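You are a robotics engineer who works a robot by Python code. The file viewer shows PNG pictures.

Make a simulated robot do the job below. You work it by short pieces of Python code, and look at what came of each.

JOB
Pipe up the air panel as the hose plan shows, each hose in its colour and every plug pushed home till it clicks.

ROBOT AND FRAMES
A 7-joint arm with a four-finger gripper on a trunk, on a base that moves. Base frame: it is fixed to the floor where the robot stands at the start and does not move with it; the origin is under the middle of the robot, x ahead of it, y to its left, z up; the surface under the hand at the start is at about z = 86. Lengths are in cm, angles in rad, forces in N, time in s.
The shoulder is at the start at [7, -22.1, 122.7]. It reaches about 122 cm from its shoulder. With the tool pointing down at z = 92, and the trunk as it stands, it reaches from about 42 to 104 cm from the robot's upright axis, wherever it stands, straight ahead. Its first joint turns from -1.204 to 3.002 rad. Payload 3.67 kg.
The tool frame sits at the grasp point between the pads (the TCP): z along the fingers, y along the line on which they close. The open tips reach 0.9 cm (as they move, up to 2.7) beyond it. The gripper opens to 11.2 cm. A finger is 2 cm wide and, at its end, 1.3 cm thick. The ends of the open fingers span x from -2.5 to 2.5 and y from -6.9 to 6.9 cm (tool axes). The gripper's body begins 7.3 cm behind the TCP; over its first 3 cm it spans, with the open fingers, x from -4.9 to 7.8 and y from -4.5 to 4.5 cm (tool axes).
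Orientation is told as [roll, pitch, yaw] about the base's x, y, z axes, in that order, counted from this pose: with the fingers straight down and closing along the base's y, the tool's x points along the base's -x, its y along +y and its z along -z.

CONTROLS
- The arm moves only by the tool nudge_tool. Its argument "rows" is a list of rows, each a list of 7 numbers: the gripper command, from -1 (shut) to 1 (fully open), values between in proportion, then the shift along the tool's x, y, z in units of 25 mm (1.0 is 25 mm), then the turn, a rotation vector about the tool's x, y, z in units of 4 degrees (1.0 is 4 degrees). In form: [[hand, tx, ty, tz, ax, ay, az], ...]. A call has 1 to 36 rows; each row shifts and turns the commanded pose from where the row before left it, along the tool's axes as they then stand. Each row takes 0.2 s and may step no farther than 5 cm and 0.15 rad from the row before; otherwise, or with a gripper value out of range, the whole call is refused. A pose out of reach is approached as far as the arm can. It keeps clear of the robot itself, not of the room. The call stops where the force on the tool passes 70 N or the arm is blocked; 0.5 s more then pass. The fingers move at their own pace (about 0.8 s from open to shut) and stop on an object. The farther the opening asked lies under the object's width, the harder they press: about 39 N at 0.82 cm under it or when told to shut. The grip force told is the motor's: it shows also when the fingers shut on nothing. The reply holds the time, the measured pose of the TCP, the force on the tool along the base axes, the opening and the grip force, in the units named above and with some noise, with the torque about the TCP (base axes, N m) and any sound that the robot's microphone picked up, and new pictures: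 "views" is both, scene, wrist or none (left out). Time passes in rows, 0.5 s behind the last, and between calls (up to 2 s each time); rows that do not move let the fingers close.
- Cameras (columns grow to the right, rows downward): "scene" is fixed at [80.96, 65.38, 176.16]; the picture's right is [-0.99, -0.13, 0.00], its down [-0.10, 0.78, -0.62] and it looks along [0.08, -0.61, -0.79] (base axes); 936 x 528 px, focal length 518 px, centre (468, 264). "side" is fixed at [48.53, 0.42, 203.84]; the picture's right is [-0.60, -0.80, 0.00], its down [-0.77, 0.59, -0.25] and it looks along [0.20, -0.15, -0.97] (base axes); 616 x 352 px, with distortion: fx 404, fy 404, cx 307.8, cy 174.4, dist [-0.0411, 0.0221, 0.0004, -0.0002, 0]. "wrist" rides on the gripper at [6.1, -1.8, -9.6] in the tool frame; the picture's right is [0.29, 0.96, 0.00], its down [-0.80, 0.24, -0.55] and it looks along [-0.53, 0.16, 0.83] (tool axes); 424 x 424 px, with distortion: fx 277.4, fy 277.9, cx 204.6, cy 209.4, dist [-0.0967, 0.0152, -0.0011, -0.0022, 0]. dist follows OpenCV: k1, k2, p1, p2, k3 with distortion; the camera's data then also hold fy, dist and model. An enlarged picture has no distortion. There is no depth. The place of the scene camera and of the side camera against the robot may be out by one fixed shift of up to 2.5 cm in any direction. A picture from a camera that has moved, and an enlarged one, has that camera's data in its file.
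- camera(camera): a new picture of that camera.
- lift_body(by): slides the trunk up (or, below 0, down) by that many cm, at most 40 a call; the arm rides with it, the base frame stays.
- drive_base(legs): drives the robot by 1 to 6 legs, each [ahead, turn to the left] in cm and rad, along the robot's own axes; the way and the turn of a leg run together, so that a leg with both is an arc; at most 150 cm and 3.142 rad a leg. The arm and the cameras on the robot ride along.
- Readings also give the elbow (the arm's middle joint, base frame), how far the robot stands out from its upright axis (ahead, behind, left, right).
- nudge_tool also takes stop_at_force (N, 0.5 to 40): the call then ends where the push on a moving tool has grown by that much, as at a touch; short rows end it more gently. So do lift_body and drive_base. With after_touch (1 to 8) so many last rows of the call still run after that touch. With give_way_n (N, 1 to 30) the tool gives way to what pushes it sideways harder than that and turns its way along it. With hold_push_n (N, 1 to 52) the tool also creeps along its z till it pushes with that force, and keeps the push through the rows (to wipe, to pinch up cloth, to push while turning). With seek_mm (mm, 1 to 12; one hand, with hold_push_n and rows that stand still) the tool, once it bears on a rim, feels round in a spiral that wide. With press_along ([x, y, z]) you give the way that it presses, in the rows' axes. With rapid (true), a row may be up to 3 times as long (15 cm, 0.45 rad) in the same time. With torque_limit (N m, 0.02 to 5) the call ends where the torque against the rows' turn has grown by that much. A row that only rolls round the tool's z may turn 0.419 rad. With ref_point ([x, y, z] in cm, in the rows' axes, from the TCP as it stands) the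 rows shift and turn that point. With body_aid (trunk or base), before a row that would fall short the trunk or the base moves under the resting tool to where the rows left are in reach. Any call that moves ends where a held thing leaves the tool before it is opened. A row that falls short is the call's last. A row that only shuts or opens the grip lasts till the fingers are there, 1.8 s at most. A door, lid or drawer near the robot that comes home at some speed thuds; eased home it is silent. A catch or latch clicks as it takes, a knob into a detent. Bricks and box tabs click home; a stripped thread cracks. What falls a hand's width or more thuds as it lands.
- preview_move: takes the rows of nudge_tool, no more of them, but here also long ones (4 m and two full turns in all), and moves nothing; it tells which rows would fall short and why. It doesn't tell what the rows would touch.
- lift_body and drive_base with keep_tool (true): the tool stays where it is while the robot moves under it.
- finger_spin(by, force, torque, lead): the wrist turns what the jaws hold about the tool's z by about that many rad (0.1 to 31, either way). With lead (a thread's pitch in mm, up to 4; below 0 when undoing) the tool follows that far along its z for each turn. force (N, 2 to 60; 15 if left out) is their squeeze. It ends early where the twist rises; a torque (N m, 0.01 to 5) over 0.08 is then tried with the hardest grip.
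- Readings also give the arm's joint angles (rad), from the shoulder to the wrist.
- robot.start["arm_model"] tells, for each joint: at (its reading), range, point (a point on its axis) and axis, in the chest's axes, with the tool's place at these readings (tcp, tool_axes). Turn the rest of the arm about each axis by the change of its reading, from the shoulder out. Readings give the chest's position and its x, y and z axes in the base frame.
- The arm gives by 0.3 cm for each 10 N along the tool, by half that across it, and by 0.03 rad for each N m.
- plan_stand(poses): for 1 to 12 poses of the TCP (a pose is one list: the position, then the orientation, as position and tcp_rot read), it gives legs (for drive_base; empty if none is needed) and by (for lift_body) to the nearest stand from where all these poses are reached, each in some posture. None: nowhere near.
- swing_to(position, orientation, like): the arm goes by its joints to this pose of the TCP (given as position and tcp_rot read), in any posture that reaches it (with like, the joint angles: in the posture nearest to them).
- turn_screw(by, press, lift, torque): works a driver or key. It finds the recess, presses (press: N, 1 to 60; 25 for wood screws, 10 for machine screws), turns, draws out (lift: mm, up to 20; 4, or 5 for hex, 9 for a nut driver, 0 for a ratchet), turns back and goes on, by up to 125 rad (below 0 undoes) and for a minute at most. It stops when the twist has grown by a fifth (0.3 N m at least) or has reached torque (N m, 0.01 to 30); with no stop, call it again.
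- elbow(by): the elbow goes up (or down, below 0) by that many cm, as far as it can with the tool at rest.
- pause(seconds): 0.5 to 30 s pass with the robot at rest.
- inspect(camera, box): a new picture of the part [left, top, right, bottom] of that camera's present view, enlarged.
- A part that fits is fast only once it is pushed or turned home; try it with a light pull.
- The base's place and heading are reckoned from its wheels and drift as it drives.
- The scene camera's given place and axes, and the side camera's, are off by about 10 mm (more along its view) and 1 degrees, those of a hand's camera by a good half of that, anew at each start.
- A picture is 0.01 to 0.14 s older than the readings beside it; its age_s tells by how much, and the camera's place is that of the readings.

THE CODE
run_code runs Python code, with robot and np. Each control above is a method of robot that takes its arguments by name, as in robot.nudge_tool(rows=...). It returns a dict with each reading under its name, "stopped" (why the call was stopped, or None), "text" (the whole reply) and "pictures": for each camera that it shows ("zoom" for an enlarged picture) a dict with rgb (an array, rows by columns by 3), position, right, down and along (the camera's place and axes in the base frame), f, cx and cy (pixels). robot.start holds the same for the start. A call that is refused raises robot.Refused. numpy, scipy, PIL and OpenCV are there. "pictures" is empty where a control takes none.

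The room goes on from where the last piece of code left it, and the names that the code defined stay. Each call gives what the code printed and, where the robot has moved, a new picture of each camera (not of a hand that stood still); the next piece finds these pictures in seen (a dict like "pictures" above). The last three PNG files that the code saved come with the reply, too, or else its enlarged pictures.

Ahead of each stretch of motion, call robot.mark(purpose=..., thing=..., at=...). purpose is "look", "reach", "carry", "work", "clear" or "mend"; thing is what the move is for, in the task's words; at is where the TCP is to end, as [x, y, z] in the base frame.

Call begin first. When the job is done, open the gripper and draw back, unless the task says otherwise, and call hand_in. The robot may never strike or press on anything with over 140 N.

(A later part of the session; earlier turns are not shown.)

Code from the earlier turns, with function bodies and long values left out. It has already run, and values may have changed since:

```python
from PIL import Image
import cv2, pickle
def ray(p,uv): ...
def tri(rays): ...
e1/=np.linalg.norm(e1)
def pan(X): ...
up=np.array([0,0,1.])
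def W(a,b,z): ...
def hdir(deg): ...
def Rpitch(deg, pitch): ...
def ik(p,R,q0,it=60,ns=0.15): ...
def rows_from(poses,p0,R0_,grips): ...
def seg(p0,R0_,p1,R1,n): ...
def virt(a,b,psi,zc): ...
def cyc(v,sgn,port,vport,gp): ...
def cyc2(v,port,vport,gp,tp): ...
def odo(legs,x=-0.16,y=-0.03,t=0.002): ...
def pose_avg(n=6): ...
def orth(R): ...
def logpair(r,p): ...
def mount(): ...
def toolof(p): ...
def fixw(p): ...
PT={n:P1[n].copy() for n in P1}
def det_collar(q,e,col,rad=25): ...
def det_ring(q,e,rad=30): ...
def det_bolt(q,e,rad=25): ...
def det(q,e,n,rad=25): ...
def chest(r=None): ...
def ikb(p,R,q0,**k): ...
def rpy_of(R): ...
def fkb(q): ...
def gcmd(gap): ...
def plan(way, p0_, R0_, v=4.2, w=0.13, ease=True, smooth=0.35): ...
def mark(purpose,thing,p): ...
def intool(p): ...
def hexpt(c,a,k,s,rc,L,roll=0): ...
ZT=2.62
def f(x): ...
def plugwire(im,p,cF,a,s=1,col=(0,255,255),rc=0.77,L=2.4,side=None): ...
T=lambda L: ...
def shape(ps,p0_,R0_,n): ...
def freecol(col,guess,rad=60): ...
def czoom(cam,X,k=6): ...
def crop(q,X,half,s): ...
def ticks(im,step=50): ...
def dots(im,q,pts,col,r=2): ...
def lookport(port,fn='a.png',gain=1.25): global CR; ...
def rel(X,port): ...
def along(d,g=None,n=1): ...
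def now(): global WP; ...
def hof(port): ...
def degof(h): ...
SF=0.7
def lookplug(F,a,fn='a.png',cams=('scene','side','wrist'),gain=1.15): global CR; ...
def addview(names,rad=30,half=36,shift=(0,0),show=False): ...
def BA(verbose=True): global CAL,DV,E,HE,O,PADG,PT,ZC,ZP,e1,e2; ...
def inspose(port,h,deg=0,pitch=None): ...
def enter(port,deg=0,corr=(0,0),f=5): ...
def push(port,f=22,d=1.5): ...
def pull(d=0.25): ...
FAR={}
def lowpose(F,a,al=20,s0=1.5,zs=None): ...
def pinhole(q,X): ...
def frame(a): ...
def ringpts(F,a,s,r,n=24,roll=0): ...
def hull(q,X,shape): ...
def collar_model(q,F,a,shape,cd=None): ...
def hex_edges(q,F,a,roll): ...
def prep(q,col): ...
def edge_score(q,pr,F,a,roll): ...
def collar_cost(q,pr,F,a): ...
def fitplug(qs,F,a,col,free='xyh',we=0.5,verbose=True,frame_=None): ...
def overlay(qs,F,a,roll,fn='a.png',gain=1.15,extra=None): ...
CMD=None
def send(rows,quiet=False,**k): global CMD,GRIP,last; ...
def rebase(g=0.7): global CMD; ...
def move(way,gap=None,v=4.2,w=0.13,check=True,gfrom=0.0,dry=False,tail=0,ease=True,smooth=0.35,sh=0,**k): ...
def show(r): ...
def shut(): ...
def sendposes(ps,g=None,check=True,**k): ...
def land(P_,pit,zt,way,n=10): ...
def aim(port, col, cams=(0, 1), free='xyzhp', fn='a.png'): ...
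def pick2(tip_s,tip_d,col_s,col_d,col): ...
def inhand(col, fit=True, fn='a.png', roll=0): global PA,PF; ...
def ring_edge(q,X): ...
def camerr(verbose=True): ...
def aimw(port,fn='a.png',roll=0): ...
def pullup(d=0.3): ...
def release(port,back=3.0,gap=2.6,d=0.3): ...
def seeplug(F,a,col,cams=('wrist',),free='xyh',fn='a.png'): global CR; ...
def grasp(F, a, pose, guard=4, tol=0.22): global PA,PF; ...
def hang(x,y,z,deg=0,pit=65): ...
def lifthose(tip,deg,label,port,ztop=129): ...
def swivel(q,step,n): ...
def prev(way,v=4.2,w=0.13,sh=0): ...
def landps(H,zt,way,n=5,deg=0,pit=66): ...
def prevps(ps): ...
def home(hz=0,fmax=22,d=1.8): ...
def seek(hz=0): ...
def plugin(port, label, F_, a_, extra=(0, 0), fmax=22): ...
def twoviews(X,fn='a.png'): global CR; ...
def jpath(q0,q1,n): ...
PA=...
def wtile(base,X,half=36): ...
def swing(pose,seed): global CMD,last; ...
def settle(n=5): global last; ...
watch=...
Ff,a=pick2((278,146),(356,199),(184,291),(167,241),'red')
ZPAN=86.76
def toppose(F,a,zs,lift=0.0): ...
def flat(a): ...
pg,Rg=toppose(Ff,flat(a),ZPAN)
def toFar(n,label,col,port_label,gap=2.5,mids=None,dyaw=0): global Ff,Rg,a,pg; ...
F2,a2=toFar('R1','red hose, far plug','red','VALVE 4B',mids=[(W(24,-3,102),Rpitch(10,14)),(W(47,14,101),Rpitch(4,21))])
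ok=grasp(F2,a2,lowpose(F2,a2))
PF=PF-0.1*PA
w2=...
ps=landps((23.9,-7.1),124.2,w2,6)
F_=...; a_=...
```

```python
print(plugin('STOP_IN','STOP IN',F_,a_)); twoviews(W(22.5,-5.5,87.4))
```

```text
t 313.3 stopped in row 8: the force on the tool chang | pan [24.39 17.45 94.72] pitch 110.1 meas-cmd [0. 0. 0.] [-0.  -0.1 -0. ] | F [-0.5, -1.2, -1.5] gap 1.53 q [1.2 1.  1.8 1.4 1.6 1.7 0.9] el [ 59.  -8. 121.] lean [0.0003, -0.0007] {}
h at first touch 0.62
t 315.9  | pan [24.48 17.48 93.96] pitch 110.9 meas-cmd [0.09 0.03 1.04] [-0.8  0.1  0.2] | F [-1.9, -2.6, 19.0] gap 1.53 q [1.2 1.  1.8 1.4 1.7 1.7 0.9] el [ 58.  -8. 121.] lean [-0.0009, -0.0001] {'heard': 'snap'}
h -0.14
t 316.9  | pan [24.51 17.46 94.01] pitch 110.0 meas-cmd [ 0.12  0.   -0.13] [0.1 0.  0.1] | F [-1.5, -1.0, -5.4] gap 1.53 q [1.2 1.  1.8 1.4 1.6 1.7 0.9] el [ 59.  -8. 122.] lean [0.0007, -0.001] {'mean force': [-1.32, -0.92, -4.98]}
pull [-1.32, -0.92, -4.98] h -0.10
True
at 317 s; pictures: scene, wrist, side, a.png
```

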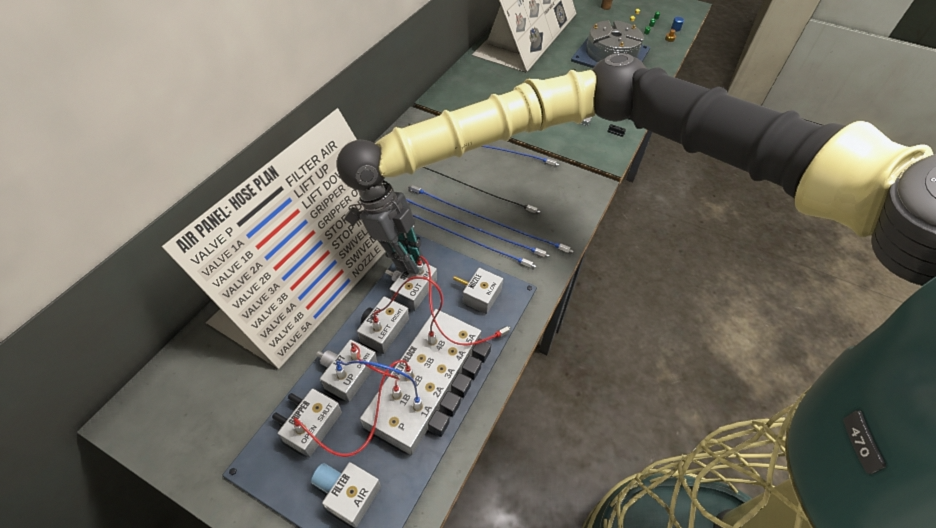

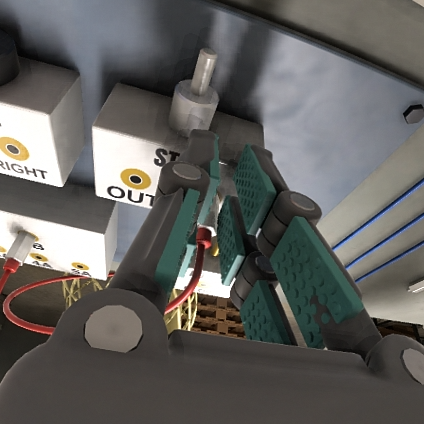

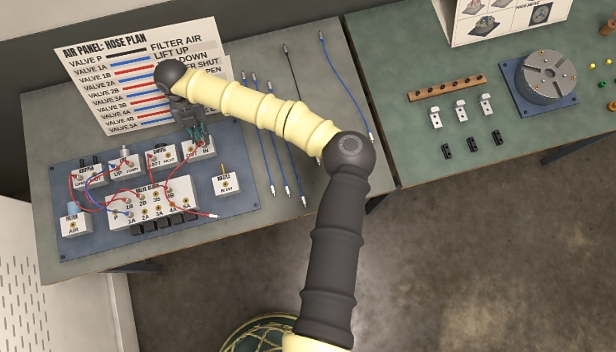

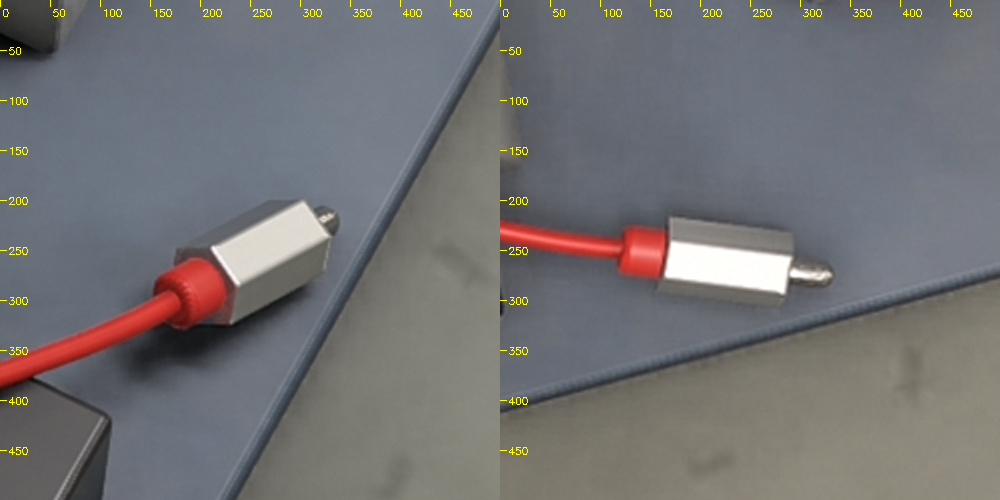

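```python
Ff,a=pick2((337,213),(832-500,275),(172,300),(622-500,250),'red')
print(pan(Ff),a,degof(a))
```

```text
len 4.08 [0.03 0.03 0.02 0.02]
fit: shift [ 0.36 -0.01 -0.09  0.1  -0.05] roll -14 collar [0.22, 0.05] edges [1.03, 0.95]
[23.072 -6.093 87.468] pin heading -111.0 dip 20.6
[23.072 -6.093 87.468] [-0.638 -0.685 -0.351] -111.01874256065365
at 317 s; pictures: a.png
```

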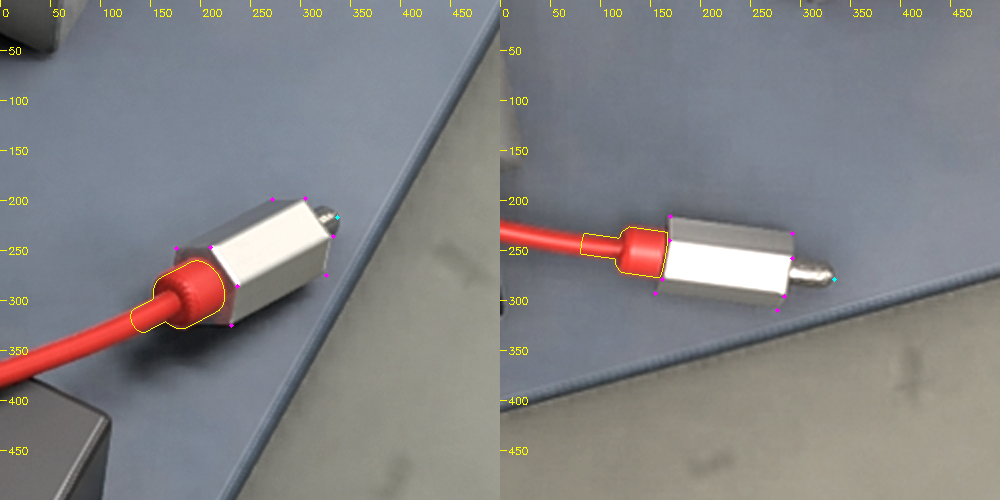

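```python
def toppose2(F,a,zs,pitch=90,sf=None,lift=0.0):
    R=Rpitch(degof(-a),pitch);c=F-flat(a)*(SF if sf is None else sf);c=np.array([c[0],c[1],zs+0.2+lift]);return c-R@np.array([-2.5,0,ZT]),R
def fboxes(pose,gap):
    p,R=pose;L=[]
    for sy in(-1,1):
        for x0,x1 in((-2.5,-0.5),(0.5,2.5)):
            for z in (ZT,ZT-3.0):
                L.append(np.array([p+R@np.array([x,sy*y,z]) for x,y in((x0,gap/2),(x1,gap/2),(x1,gap/2+1.3),(x0,gap/2+1.3))]))
    return L
X=W(19.5,-4,88.5)
qs=[crop(czoom('scene',X,4),X,125,2),crop(czoom('side',X,4),X,100,2.5)]
rows_=[]
for pit in (90,75):
    ims=[]
    for q in qs:
        im=q['rgb'].copy()
        for i,b in enumerate(fboxes(toppose2(Ff,a,ZPAN,pit,0.45),2.5)):
            cv2.polylines(im,[np.round(pinhole(q,b)).astype(np.int32)],True,(255,255,0) if i%2==0 else (0,255,255),1)
        ticks(im);ims.append(im)
    rows_.append(np.hstack(ims))
Image.fromarray(np.vstack(rows_)).save('a.png')
for pit in (90,75):
    print(pit,[pan(b).round(1).tolist() for b in fboxes(toppose2(Ff,a,ZPAN,pit,0.45),2.5)[2]],[pan(b).round(1).tolist() for b in fboxes(toppose2(Ff,a,ZPAN,pit,0.45),2.5)[6]])
```

```text
90 [[19.4, -6.0, 87.0], [17.5, -5.3, 87.0], [17.1, -6.5, 87.0], [18.9, -7.2, 87.0]] [[20.3, -3.7, 87.0], [18.4, -3.0, 87.0], [18.9, -1.8, 87.0], [20.8, -2.5, 87.0]]
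75 [[19.5, -6.1, 87.7], [17.7, -5.4, 88.3], [17.2, -6.6, 88.3], [19.0, -7.3, 87.7]] [[20.4, -3.7, 87.7], [18.6, -3.0, 88.3], [19.1, -1.8, 88.3], [20.9, -2.5, 87.7]]
at 317 s; pictures: a.png
```

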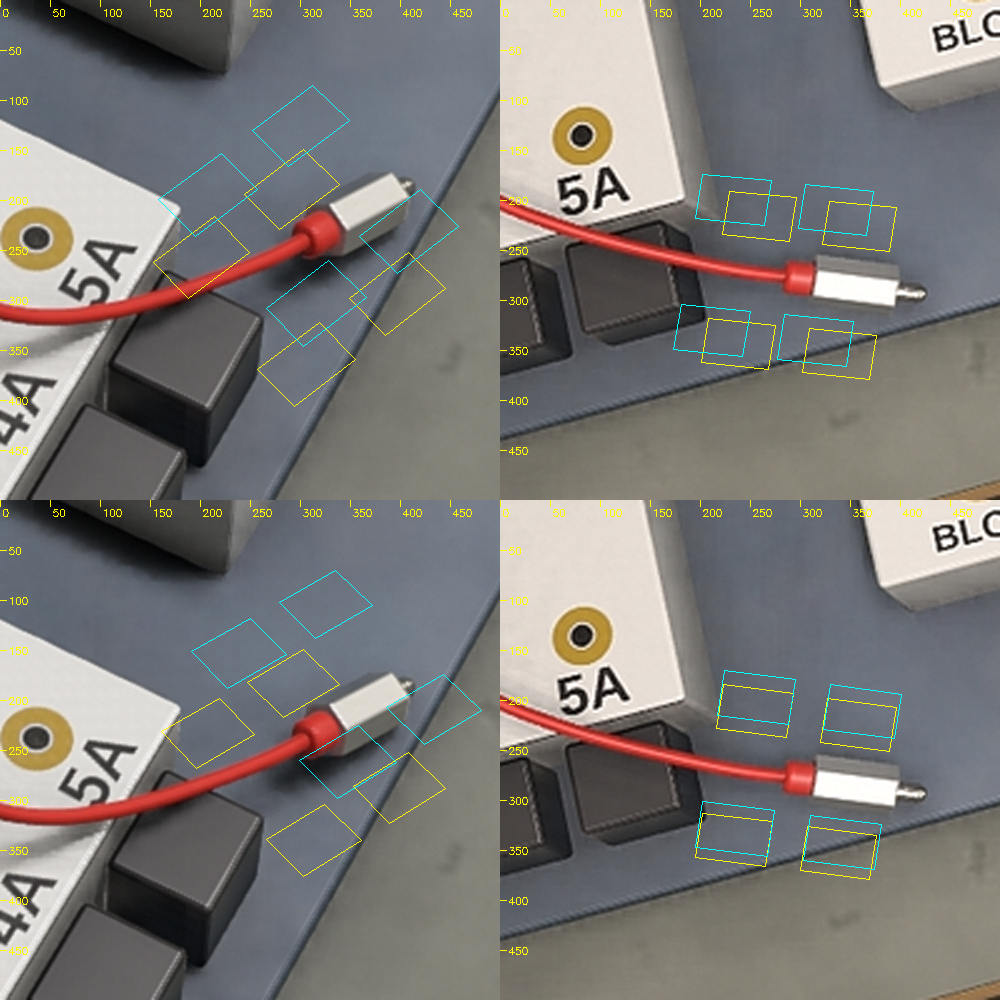

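```python
for nm,us,ud in(('sol',(262,317),(193,300)),('blk',(181,205),(185,198))):
    X_,e_=tri([ray(qs[0],us),ray(qs[1],ud)]);d=X_-Ff;h=flat(-a);print(nm,pan(X_).round(2),np.round(e_,2),'along %.2f lat %.2f'%(d@h,d@np.cross(up,h)))
X=W(19,4,94)
CR=[crop(czoom('scene',X,3),X,250,1),crop(czoom('side',X,3),X,166,1.5)];ims=[c['rgb'].copy() for c in CR];[ticks(i) for i in ims]
Image.fromarray(np.hstack([cv2.copyMakeBorder(i,0,500-i.shape[0],0,0,cv2.BORDER_CONSTANT) for i in ims])).save('a.png')
```

```text
sol [17.71 -5.15 89.13] [0.03 0.03] along 5.34 lat 1.04
blk [18.49 -2.54 90.93] [0.01 0.01] along 5.55 lat -1.68
at 317 s; pictures: a.png
```

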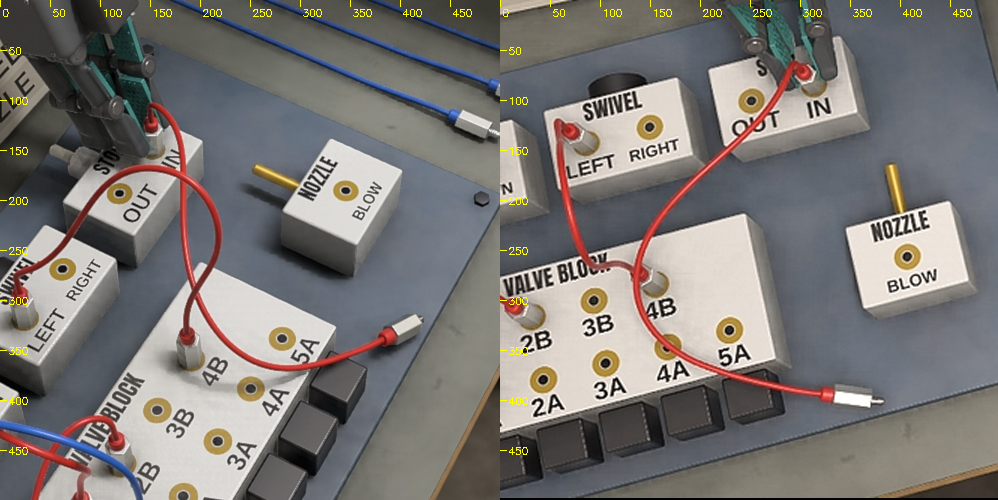

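```python
def gp(F,a): 
    h=hdir(degof(a)+3);F2=F-flat(a)*1.5+h*1.5
    return toppose2(F2,h,ZPAN,68,0.57)
pg,Rg=gp(Ff,a)
release('STOP IN');p,R=CMD
mark('reach','free plug of the red hose',pg)
way=[(p-R[:,2]*4.5+1.5*up,R),(W(27,8,105),Rpitch(30,92)),(pg+10*up+1.0*e1,Rpitch(66,71)),(pg+3.5*up,Rg)]
r=move(way,gap=2.6,tail=1)
if r: F2,a2=seeplug(Ff,a,'red')
```

```text
t 317.8  | pan [24.43 17.45 94.  ] pitch 110.0 meas-cmd [ 0.04 -0.01  0.16] [0.  0.1 0.1] | F [0.1, -0.3, 1.5] gap 2.56 q [1.2 1.  1.8 1.4 1.6 1.7 0.9] el [ 59.  -8. 122.] lean [0.0003, -0.0007] {'mean force': [0.3, -0.18, 0.61]}
t 321.4  | pan [21.23 -5.45 93.73] pitch 68.0 meas-cmd [-0.05 -0.02 -0.1 ] [-0.1  0.1  0. ] | F [1.5, 0.1, 0.0] gap 2.56 q [1.  1.4 1.7 2.3 1.2 1.  0.2] el [ 75. -20. 126.] lean [0.0003, -0.0006] {}
fit: shift [-0.22  0.06  0.   -0.03  0.  ] roll -14 collar [0.08] edges [0.63]
[22.86 -6.07 87.55] pin heading -110.9 dip 20.6
at 321 s; pictures: scene, wrist, side, a.png
```

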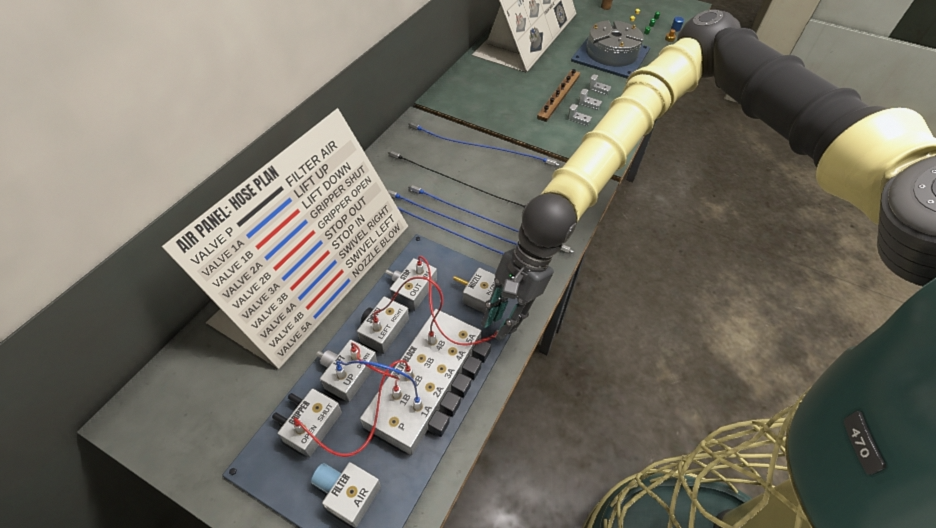

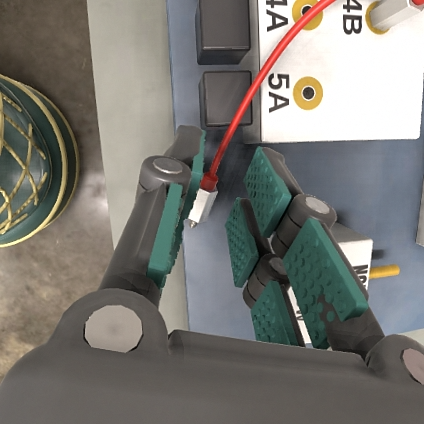

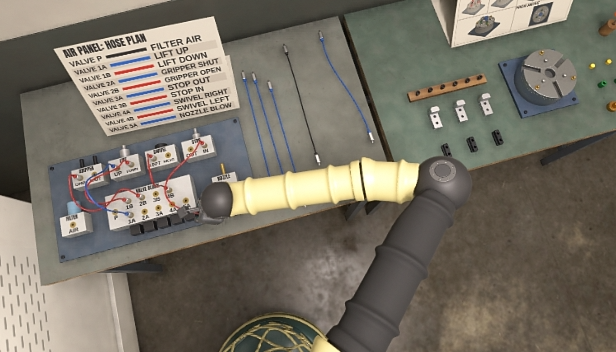

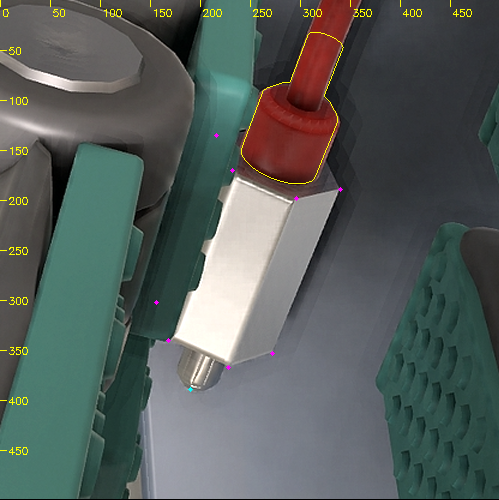

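```python
F2=F2.copy();F2[2]=Ff[2];F2=F2+flat(a2)*0.05
ok=grasp(F2,a2,gp(F2,a2));print(ok,PF,PA)
if ok: q=inhand('red',roll=0)
```

```text
t 323.2  | pan [21.21 -5.48 90.36] pitch 68.1 meas-cmd [ 0.02 -0.02 -0.01] [-0.1 -0.  -0.2] | F [0.3, 0.5, -0.8] gap 2.56 q [1.  1.3 1.7 2.2 1.1 0.9 0.2] el [ 74. -19. 124.] lean [0.0004, -0.0007] {}
t 324.4  | pan [21.21 -5.43 90.19] pitch 68.0 meas-cmd [ 0.02  0.02 -0.18] [-0.1  0.  -0.2] | F [-0.6, 0.2, 1.3] gap 1.32 q [1.  1.3 1.7 2.2 1.1 0.9 0.2] el [ 74. -19. 124.] lean [0.0002, -0.0006] {'mean force': [0.24, 0.03, -0.04]}
True [-2.836  0.     1.937] [-1.     0.    -0.024]
at 324 s; pictures: scene, wrist, side, a.png
```

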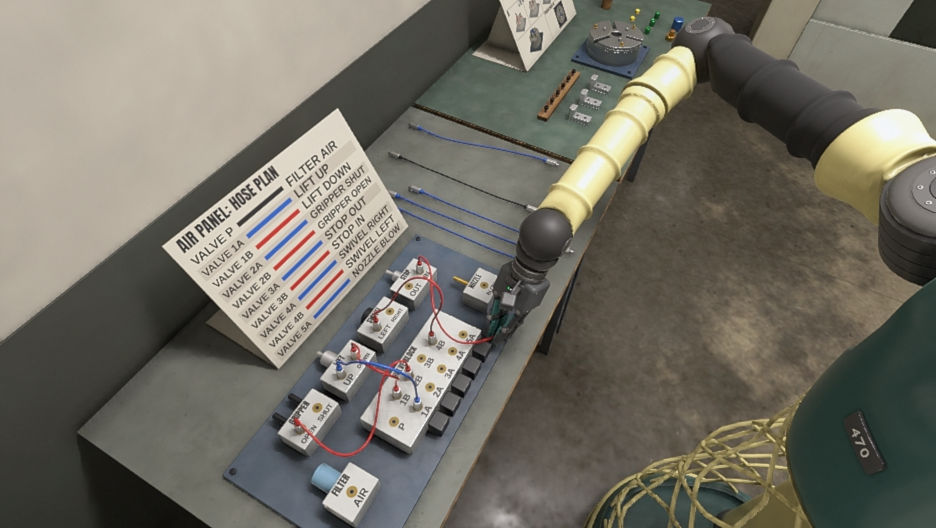

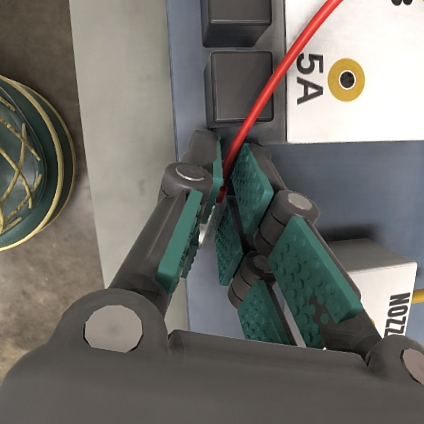

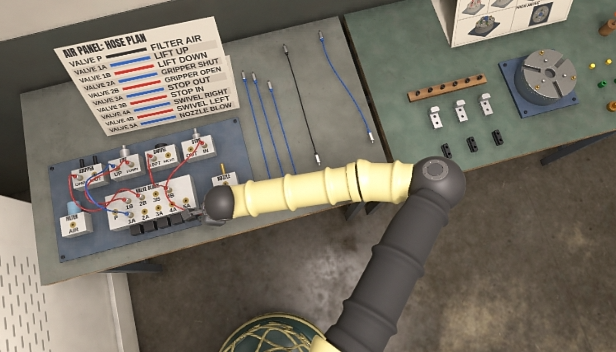

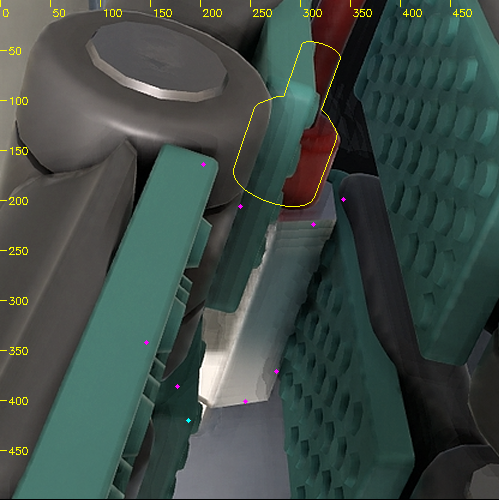

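```python
p,R=CMD
PAs=PA.copy()
mark('carry','red hose to valve 3B',inspose('3B',0,15,0)[0])
way=[(p+4*up+0.3*e1,R),(W(18,-4,101),Rpitch(52,50)),(W(12,-2,104),Rpitch(25,25)),inspose('3B',7,15,8),inspose('3B',2.4,15,0)]
r=move(way,v=3.6,w=0.12,tail=1)
if r: F_,a_=aimw('3B')
```

```text
t 328.3  | pan [ 8.52  2.4  96.04] pitch -0.0 meas-cmd [ 0.01  0.07 -0.16] [-0.   0.2 -0. ] | F [0.0, 0.7, 0.1] gap 1.28 q [ 0.7  0.9  1.8  2.1 -0.8  1.4  1.8] el [ 61. -16. 107.] lean [0.0001, -0.0005] {}
[('STOP_IN', 14), ('STOP_OUT', 42), ('LIFT_DOWN', 9), ('3B', 21), ('3A', 16), ('LIFT_UP', 27), ('2B', 19), ('2A', 35), ('1B', 29), ('1A', 20), ('GR_SHUT', 30), ('GR_OPEN', 27)] rms 0.16 mean 0.07
face-port [ 0.11 -0.03  2.3 ] by cam [-0.01  0.06  2.18] by cmd [0.  0.  2.4]
at 328 s; pictures: scene, wrist, side, a.png
```

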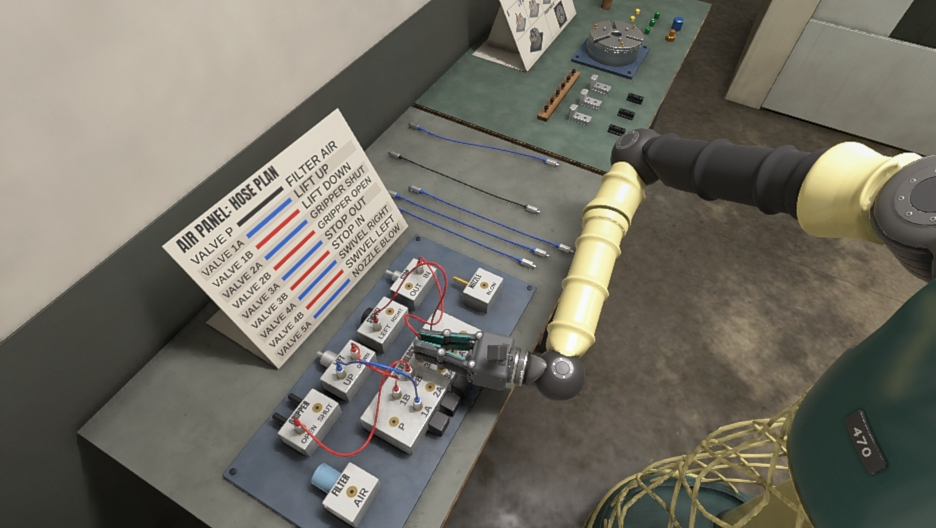

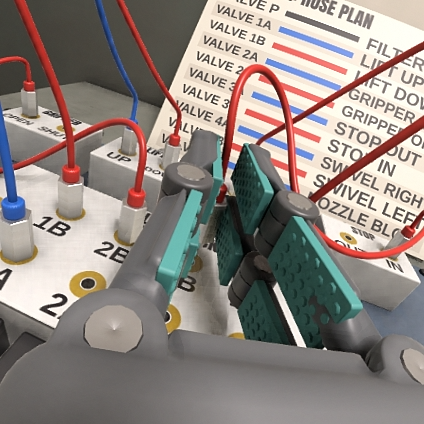

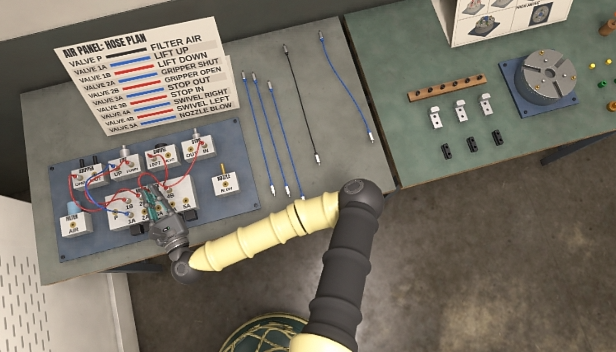

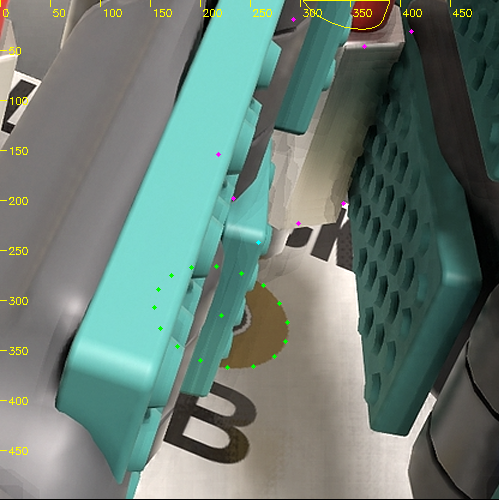

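```python
print(plugin('3B','valve 3B',F_,a_))
```

```text
t 330.2 stopped in row 7: the force on the tool chang | pan [ 8.44  2.44 94.67] pitch 0.0 meas-cmd [0. 0. 0.] [-0.   0.1 -0. ] | F [0.5, -0.6, 1.9] gap 1.28 q [ 0.7  0.9  1.7  2.1 -0.8  1.4  1.8] el [ 60. -16. 107.] lean [0.0001, -0.0004] {}
h at first touch 0.93
t 338.4 stopped in row 8: it sank and bears again, or | pan [ 8.21  2.86 94.05] pitch 4.6 meas-cmd [0. 0. 0.] [-2.1 -1.1  0.4] | F [-1.9, 1.2, 0.4] gap 1.28 q [ 0.7  0.9  1.7  2.1 -0.7  1.4  1.7] el [ 61. -15. 108.] lean [0.0, -0.0004] {'mean force': [2.89, -0.03, 8.97], 'the tool went since the first touch': [0.4, -0.02, -0.67], 'heard': 'snap'}
h 0.31
t 339.3  | pan [ 8.27  2.89 94.08] pitch 4.7 meas-cmd [ 0.06  0.03 -0.22] [-0.1 -0.   0. ] | F [-1.8, 1.4, -4.8] gap 1.28 q [ 0.7  0.9  1.7  2.1 -0.7  1.4  1.7] el [ 61. -15. 108.] lean [0.0003, -0.0004] {'mean force': [-2.49, 1.34, -4.07]}
pull -4.07 h 0.34
True
at 339 s; pictures: scene, wrist, side
```

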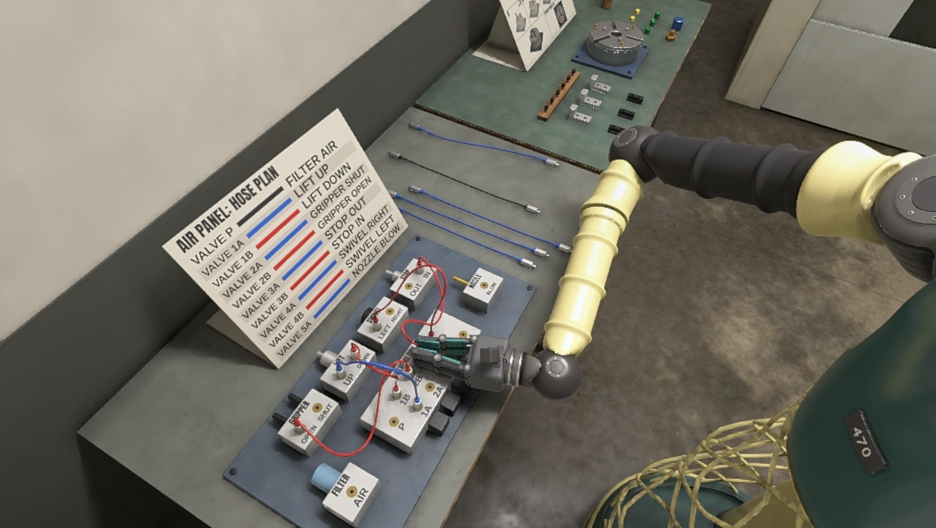

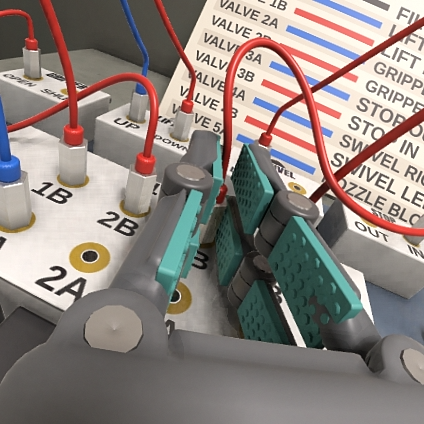

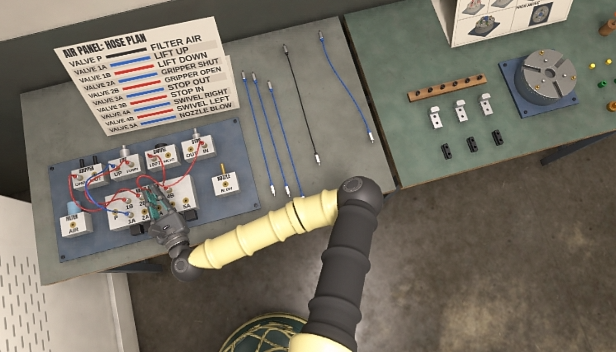

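```python
for k,v in PT.items():
    if k[-1] in 'fn': print(k,pan(v).round(1),end='; ')
print();print({k:(pan(v[0]).round(2),round(degof(v[1]),1)) for k,v in FAR.items()})
X=W(54,19,87)
CR=[crop(czoom('scene',X,3),X,250,1),crop(czoom('side',X,2),X,166,1.5)];ims=[c['rgb'].copy() for c in CR];[ticks(i) for i in ims]
Image.fromarray(np.hstack([cv2.copyMakeBorder(i,0,500-i.shape[0],0,0,cv2.BORDER_CONSTANT) for i in ims])).save('a.png')
X=W(-9,3,91)
CR=[crop(czoom('scene',X,3),X,250,1),crop(czoom('side',X,3),X,166,1.5)];ims=[c['rgb'].copy() for c in CR];[ticks(i) for i in ims]
Image.fromarray(np.hstack([cv2.copyMakeBorder(i,0,500-i.shape[0],0,0,cv2.BORDER_CONSTANT) for i in ims])).save('b.png')
```

```text
B1n [40.7 -0.8 86.7]; B2f [44.  33.1 86.7]; B2n [44.8 -2.2 86.7]; B3f [48.1 28.9 86.7]; B3n [48.7 -6.4 86.7]; B4f [68.7 42.1 86.7]; B4n [73.9  7.5 86.8]; B5f [ 4.8 -9.5 86.7]; B5n [39.9 -9.4 86.7]; Kf [55.9 40.  86.7]; Kn [55.9  5.2 86.7]; R1f [51.9 30.7 86.7]; R1n [53.3 -4.6 86.7]; R2f [58.7 30.5 86.7]; R2n [58.5 -4.9 86.7]; R3f [64.3 29.6 86.7]; R3n [65.  -5.7 86.7]; R4f [71.9 34.9 86.7]; R4n [69.9 -0.  86.7]; 
{'B4': (array([68.83, 44.88, 86.74]), -2.3), 'R4': (array([72.44, 37.6 , 86.73]), -10.5), 'R2': (array([58.72, 33.27, 86.72]), 0.7), 'R1': (array([51.74, 33.43, 86.7 ]), 2.4), 'B3': (array([48.02, 31.66, 86.71]), 2.0), 'B5': (array([ 1.94, -9.57, 86.7 ]), 91.3)}
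at 339 s; pictures: a.png, b.png
```

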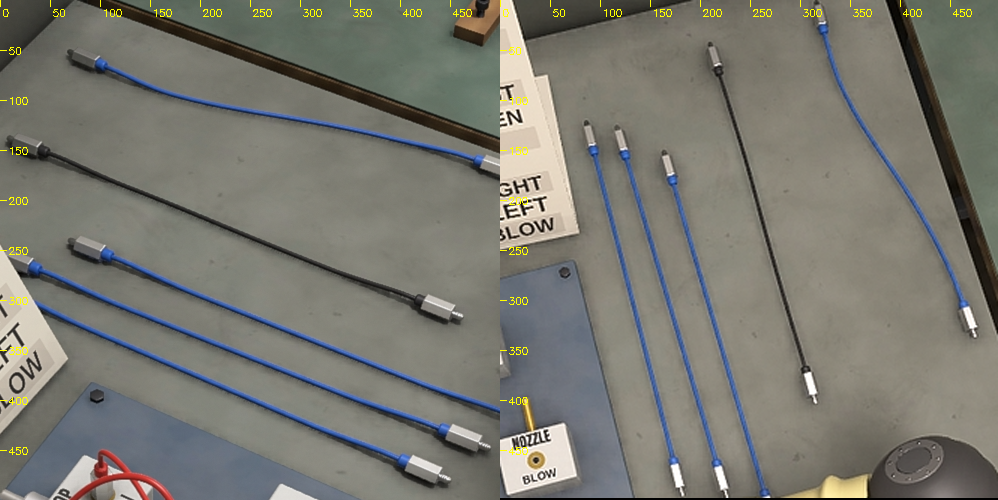

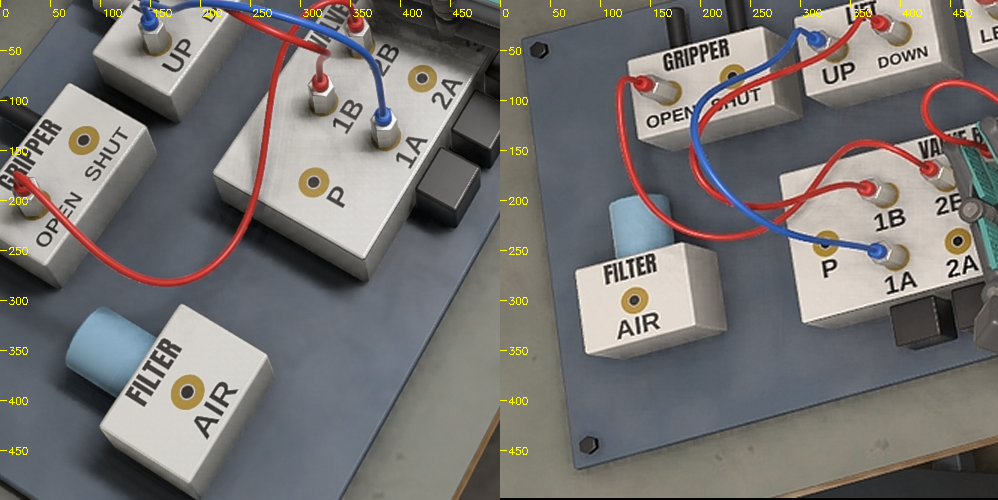

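```python
res=toFar('B3','blue hose for GRIPPER SHUT and 2A','blue','valve 3B',mids=[(W(13.5,-3.6,98),Rpitch(14,8)),(W(27,-2,102),Rpitch(10,14)),(W(46,13,101),Rpitch(4,21))])
if res: F2,a2=res
```

```text
t 340.2  | pan [ 8.27  2.92 93.93] pitch 5.0 meas-cmd [ 0.06  0.07 -0.07] [-0.4 -0.1  0. ] | F [-0.8, 0.7, 1.8] gap 2.55 q [ 0.7  0.9  1.7  2.1 -0.7  1.4  1.7] el [ 61. -15. 107.] lean [0.0, -0.0004] {'mean force': [-0.46, 0.11, 1.41]}
t 344.7  | pan [48.24 27.31 92.78] pitch 19.9 meas-cmd [ 0.06 -0.09  0.14] [0.1 0.2 0.2] | F [-0.3, -0.3, 1.1] gap 2.55 q [ 0.8  1.4  1.8  1.8 -0.3  0.8  2. ] el [ 78. -23. 126.] lean [0.0007, -0.0043] {'mean force': [-0.01, -0.23, 0.05]}
lean -0.0013 [48.02 27.29 92.81]
lean -0.0018 [48.29 27.35 92.59]
lean -0.0025 [48.14 27.3  92.65]
lean -0.0009 [48.1  27.29 92.67]
fit: shift [ 0.08 -0.    0.    0.13  0.  ] roll -1 collar [0.1] edges [0.75]
[48.06 31.59 86.71] pin heading 1.3 dip -0.0
at 347 s; pictures: scene, wrist, side, a.png
```

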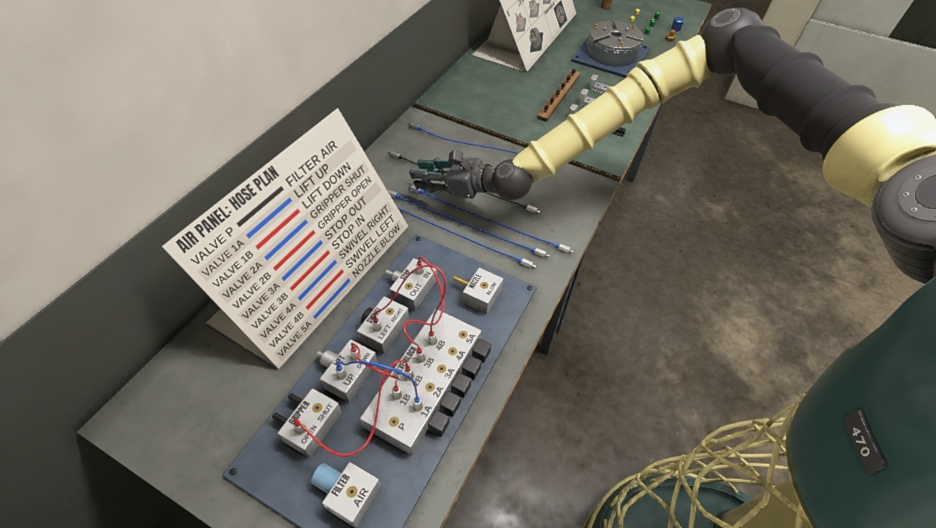

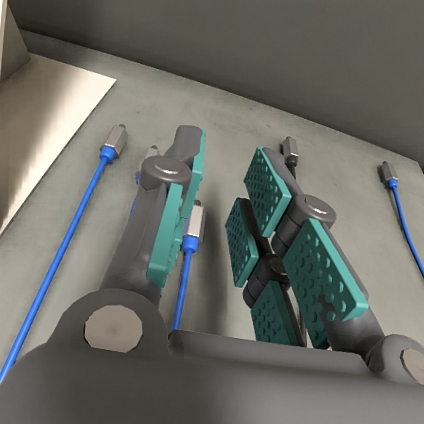

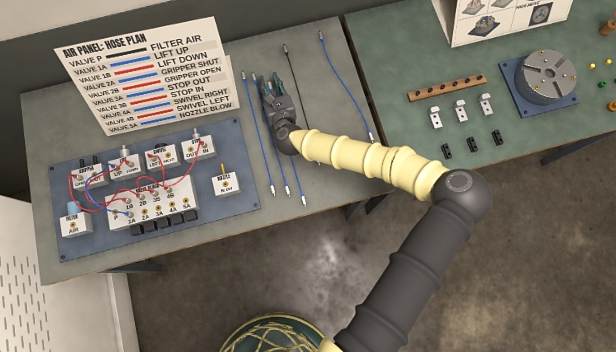

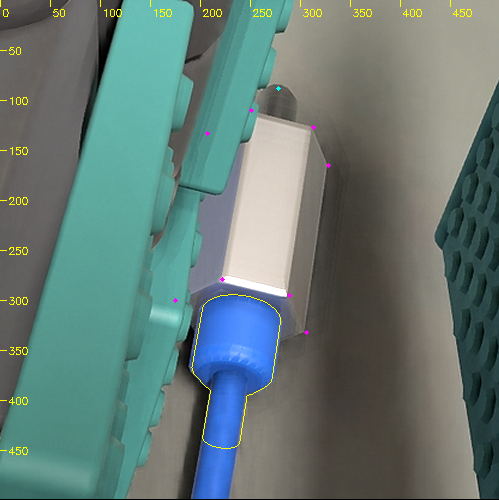

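```python
ok=grasp(F2,a2,lowpose(F2,a2));print(ok,PF,PA)
if ok: q=inhand('blue')
```

```text
t 348.6  | pan [48.15 28.58 89.29] pitch 19.7 meas-cmd [ 0.14  0.02 -0.03] [ 0.3 -0.1 -0.1] | F [0.1, 0.4, -0.7] gap 2.55 q [ 0.7  1.4  1.8  1.7 -0.3  0.8  2. ] el [ 76. -22. 123.] lean [0.0002, -0.0009] {}
t 349.7  | pan [48.09 28.53 89.3 ] pitch 19.8 meas-cmd [ 0.08 -0.02 -0.03] [ 0.2 -0.1 -0.1] | F [0.5, -0.6, 0.1] gap 1.53 q [ 0.7  1.4  1.8  1.7 -0.3  0.8  2. ] el [ 76. -22. 123.] lean [0.0003, -0.0008] {'mean force': [-0.2, 0.01, 0.24]}
True [-1.414  0.     3.821] [0.342 0.    0.94 ]
at 350 s; pictures: scene, wrist, side, a.png
```

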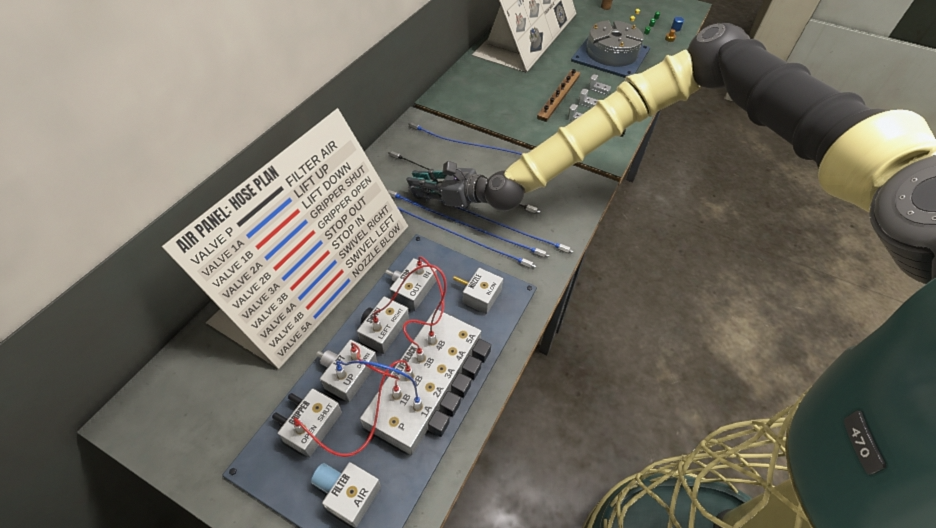

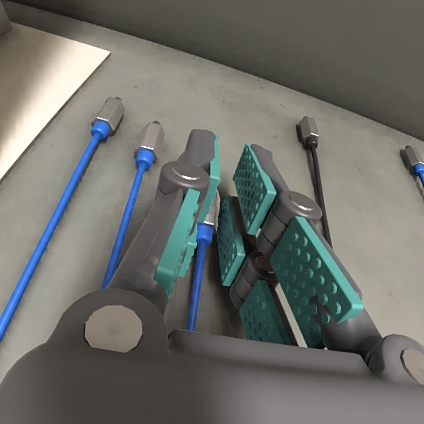

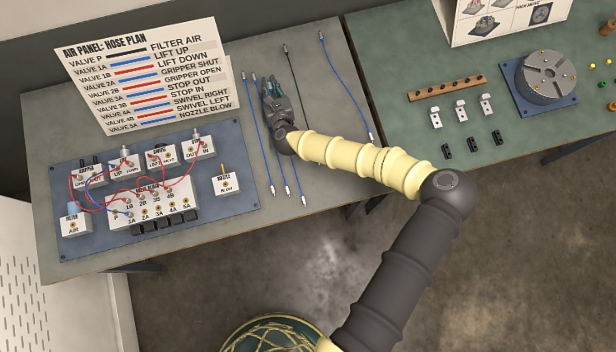

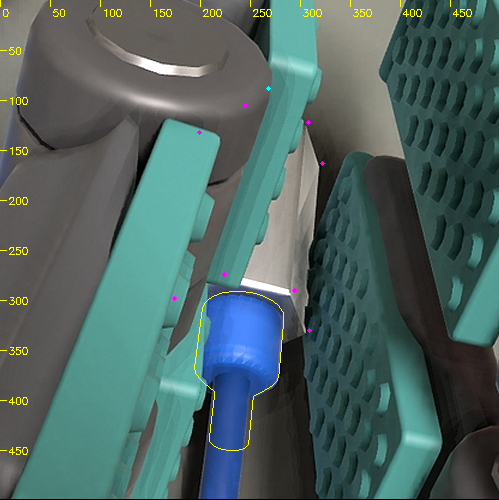

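```python
r=lifthose((48.7,-10.2),0,'blue hose to GRIPPER SHUT','GR_SHUT',ztop=128.5)
if r:
    r=move([hang(10,-8,128.5,0,66),hang(-4.5,-7.0,128.3,0,66),hang(-7.2,-6.6,127,0,66)],v=3.4,sh=6)
if r: c=watch('blue',W(-7.2,-6.6,93.3));print(c)
```

```text
t 355.0  | pan [ 48.7   -3.17 128.39] pitch 64.5 meas-cmd [ 0.   -0.17 -0.11] [ 0.5  0.  -0. ] | F [0.4, 0.2, -1.0] gap 1.53 q [1.2 1.9 2.2 2.4 1.5 1.5 1. ] el [ 86. -42. 139.] lean [0.0004, -0.0008] {}
t 360.0  | pan [ -7.33   0.47 126.93] pitch 65.5 meas-cmd [-0.13 -0.13 -0.07] [0.5 0.1 0.1] | F [-0.7, 0.2, -0.3] gap 1.53 q [1.8 0.6 1.6 1.9 1.4 1.7 1.7] el [ 40.  -2. 143.] lean [0.0004, -0.0003] {}
[-6.1 -5.7 92.3] 0.28 | [-6.6 -6.6 95.1] 0.05 | [-7.4 -6.  93.5] 0.02 | [-7.3 -6.  93.6] 0.02 | 
[-6.862 -6.093 93.63 ]
at 362 s; pictures: scene, wrist, side, 1341_zoom.png, 1342_zoom.png, 1343_zoom.png
```

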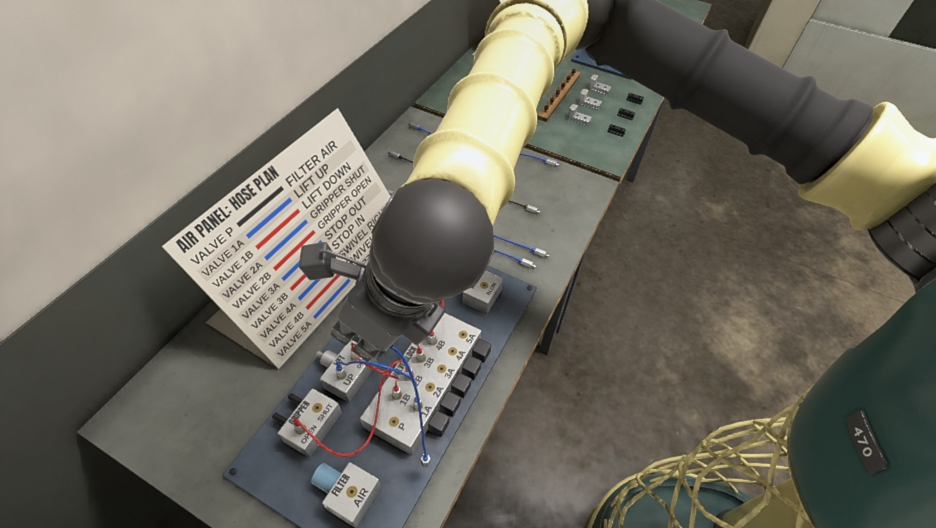

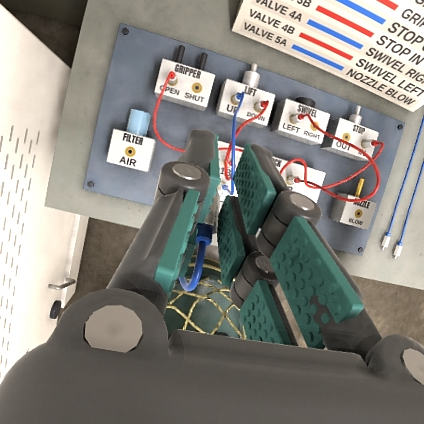

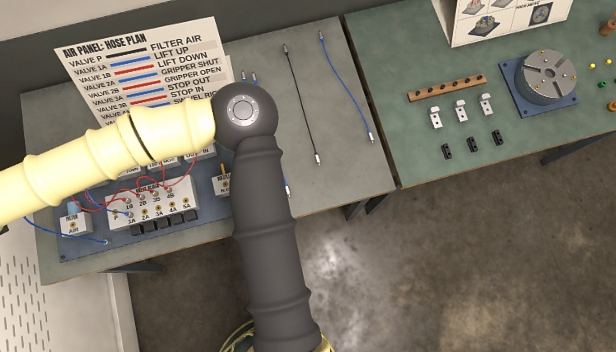

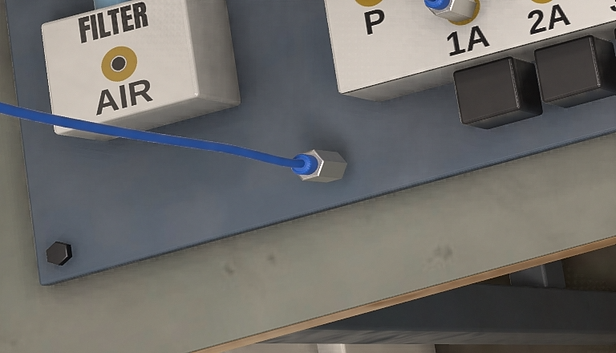

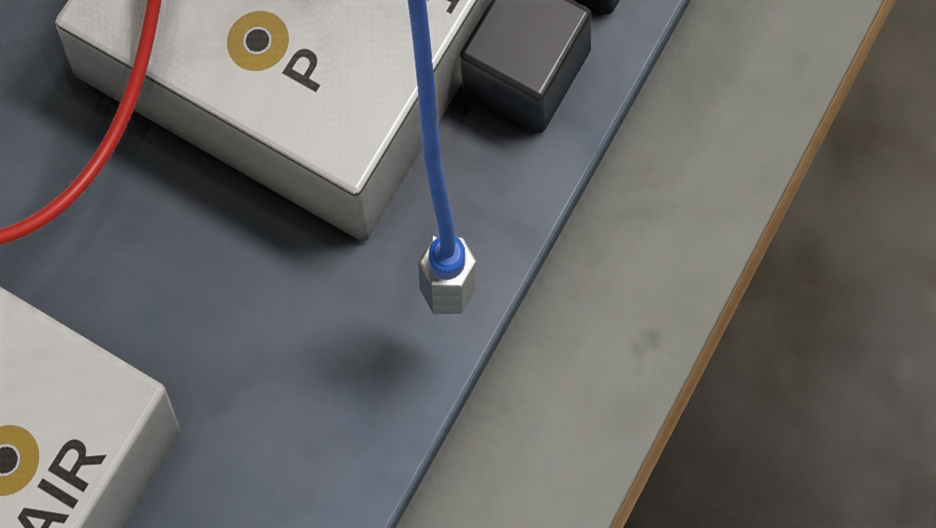

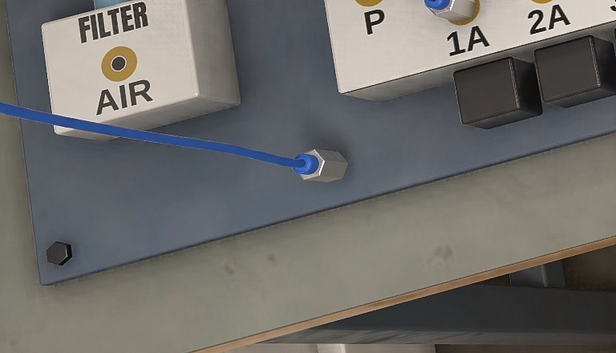

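```python
way=[(W(-12.5,0.8,121),Rpitch(0,69)),(W(-18,2,115),Rpitch(0,80)),(W(-18,9,108.5),Rpitch(0,95)),(W(-10.5,16.3,103.5),Rpitch(0,107)),inspose('GR_SHUT',3.0)]
ps=landps((-7.2,-6.4),124.1,way,6)
print(len(ps),prevps(ps))
r=sendposes(ps)
if r: F_,a_=aim('GR_SHUT','blue',free='xyz')
```

```text
25 every row is in reach
t 367.0  | pan [-8.48 17.24 97.09] pitch 109.6 meas-cmd [-0.08 -0.11  0.02] [ 0.4 -0.1  0.2] | F [-0.7, -0.1, 0.1] gap 1.53 q [1.4 0.5 1.6 1.  1.8 1.6 1. ] el [ 31.  -2. 124.] lean [0.0005, -0.0001] {}
fit: shift [-0.02  0.04 -0.13  0.    0.  ] roll 1 collar [0.4, 0.26] edges [0.8, 0.48]
face-port [ 0.04 -0.13  3.02] tip [ 0.04 -0.13  2.05] tilt deg [-0.  0.] vs cmd [ 0.04 -0.13  0.02]
at 367 s; pictures: scene, wrist, side, a.png
```

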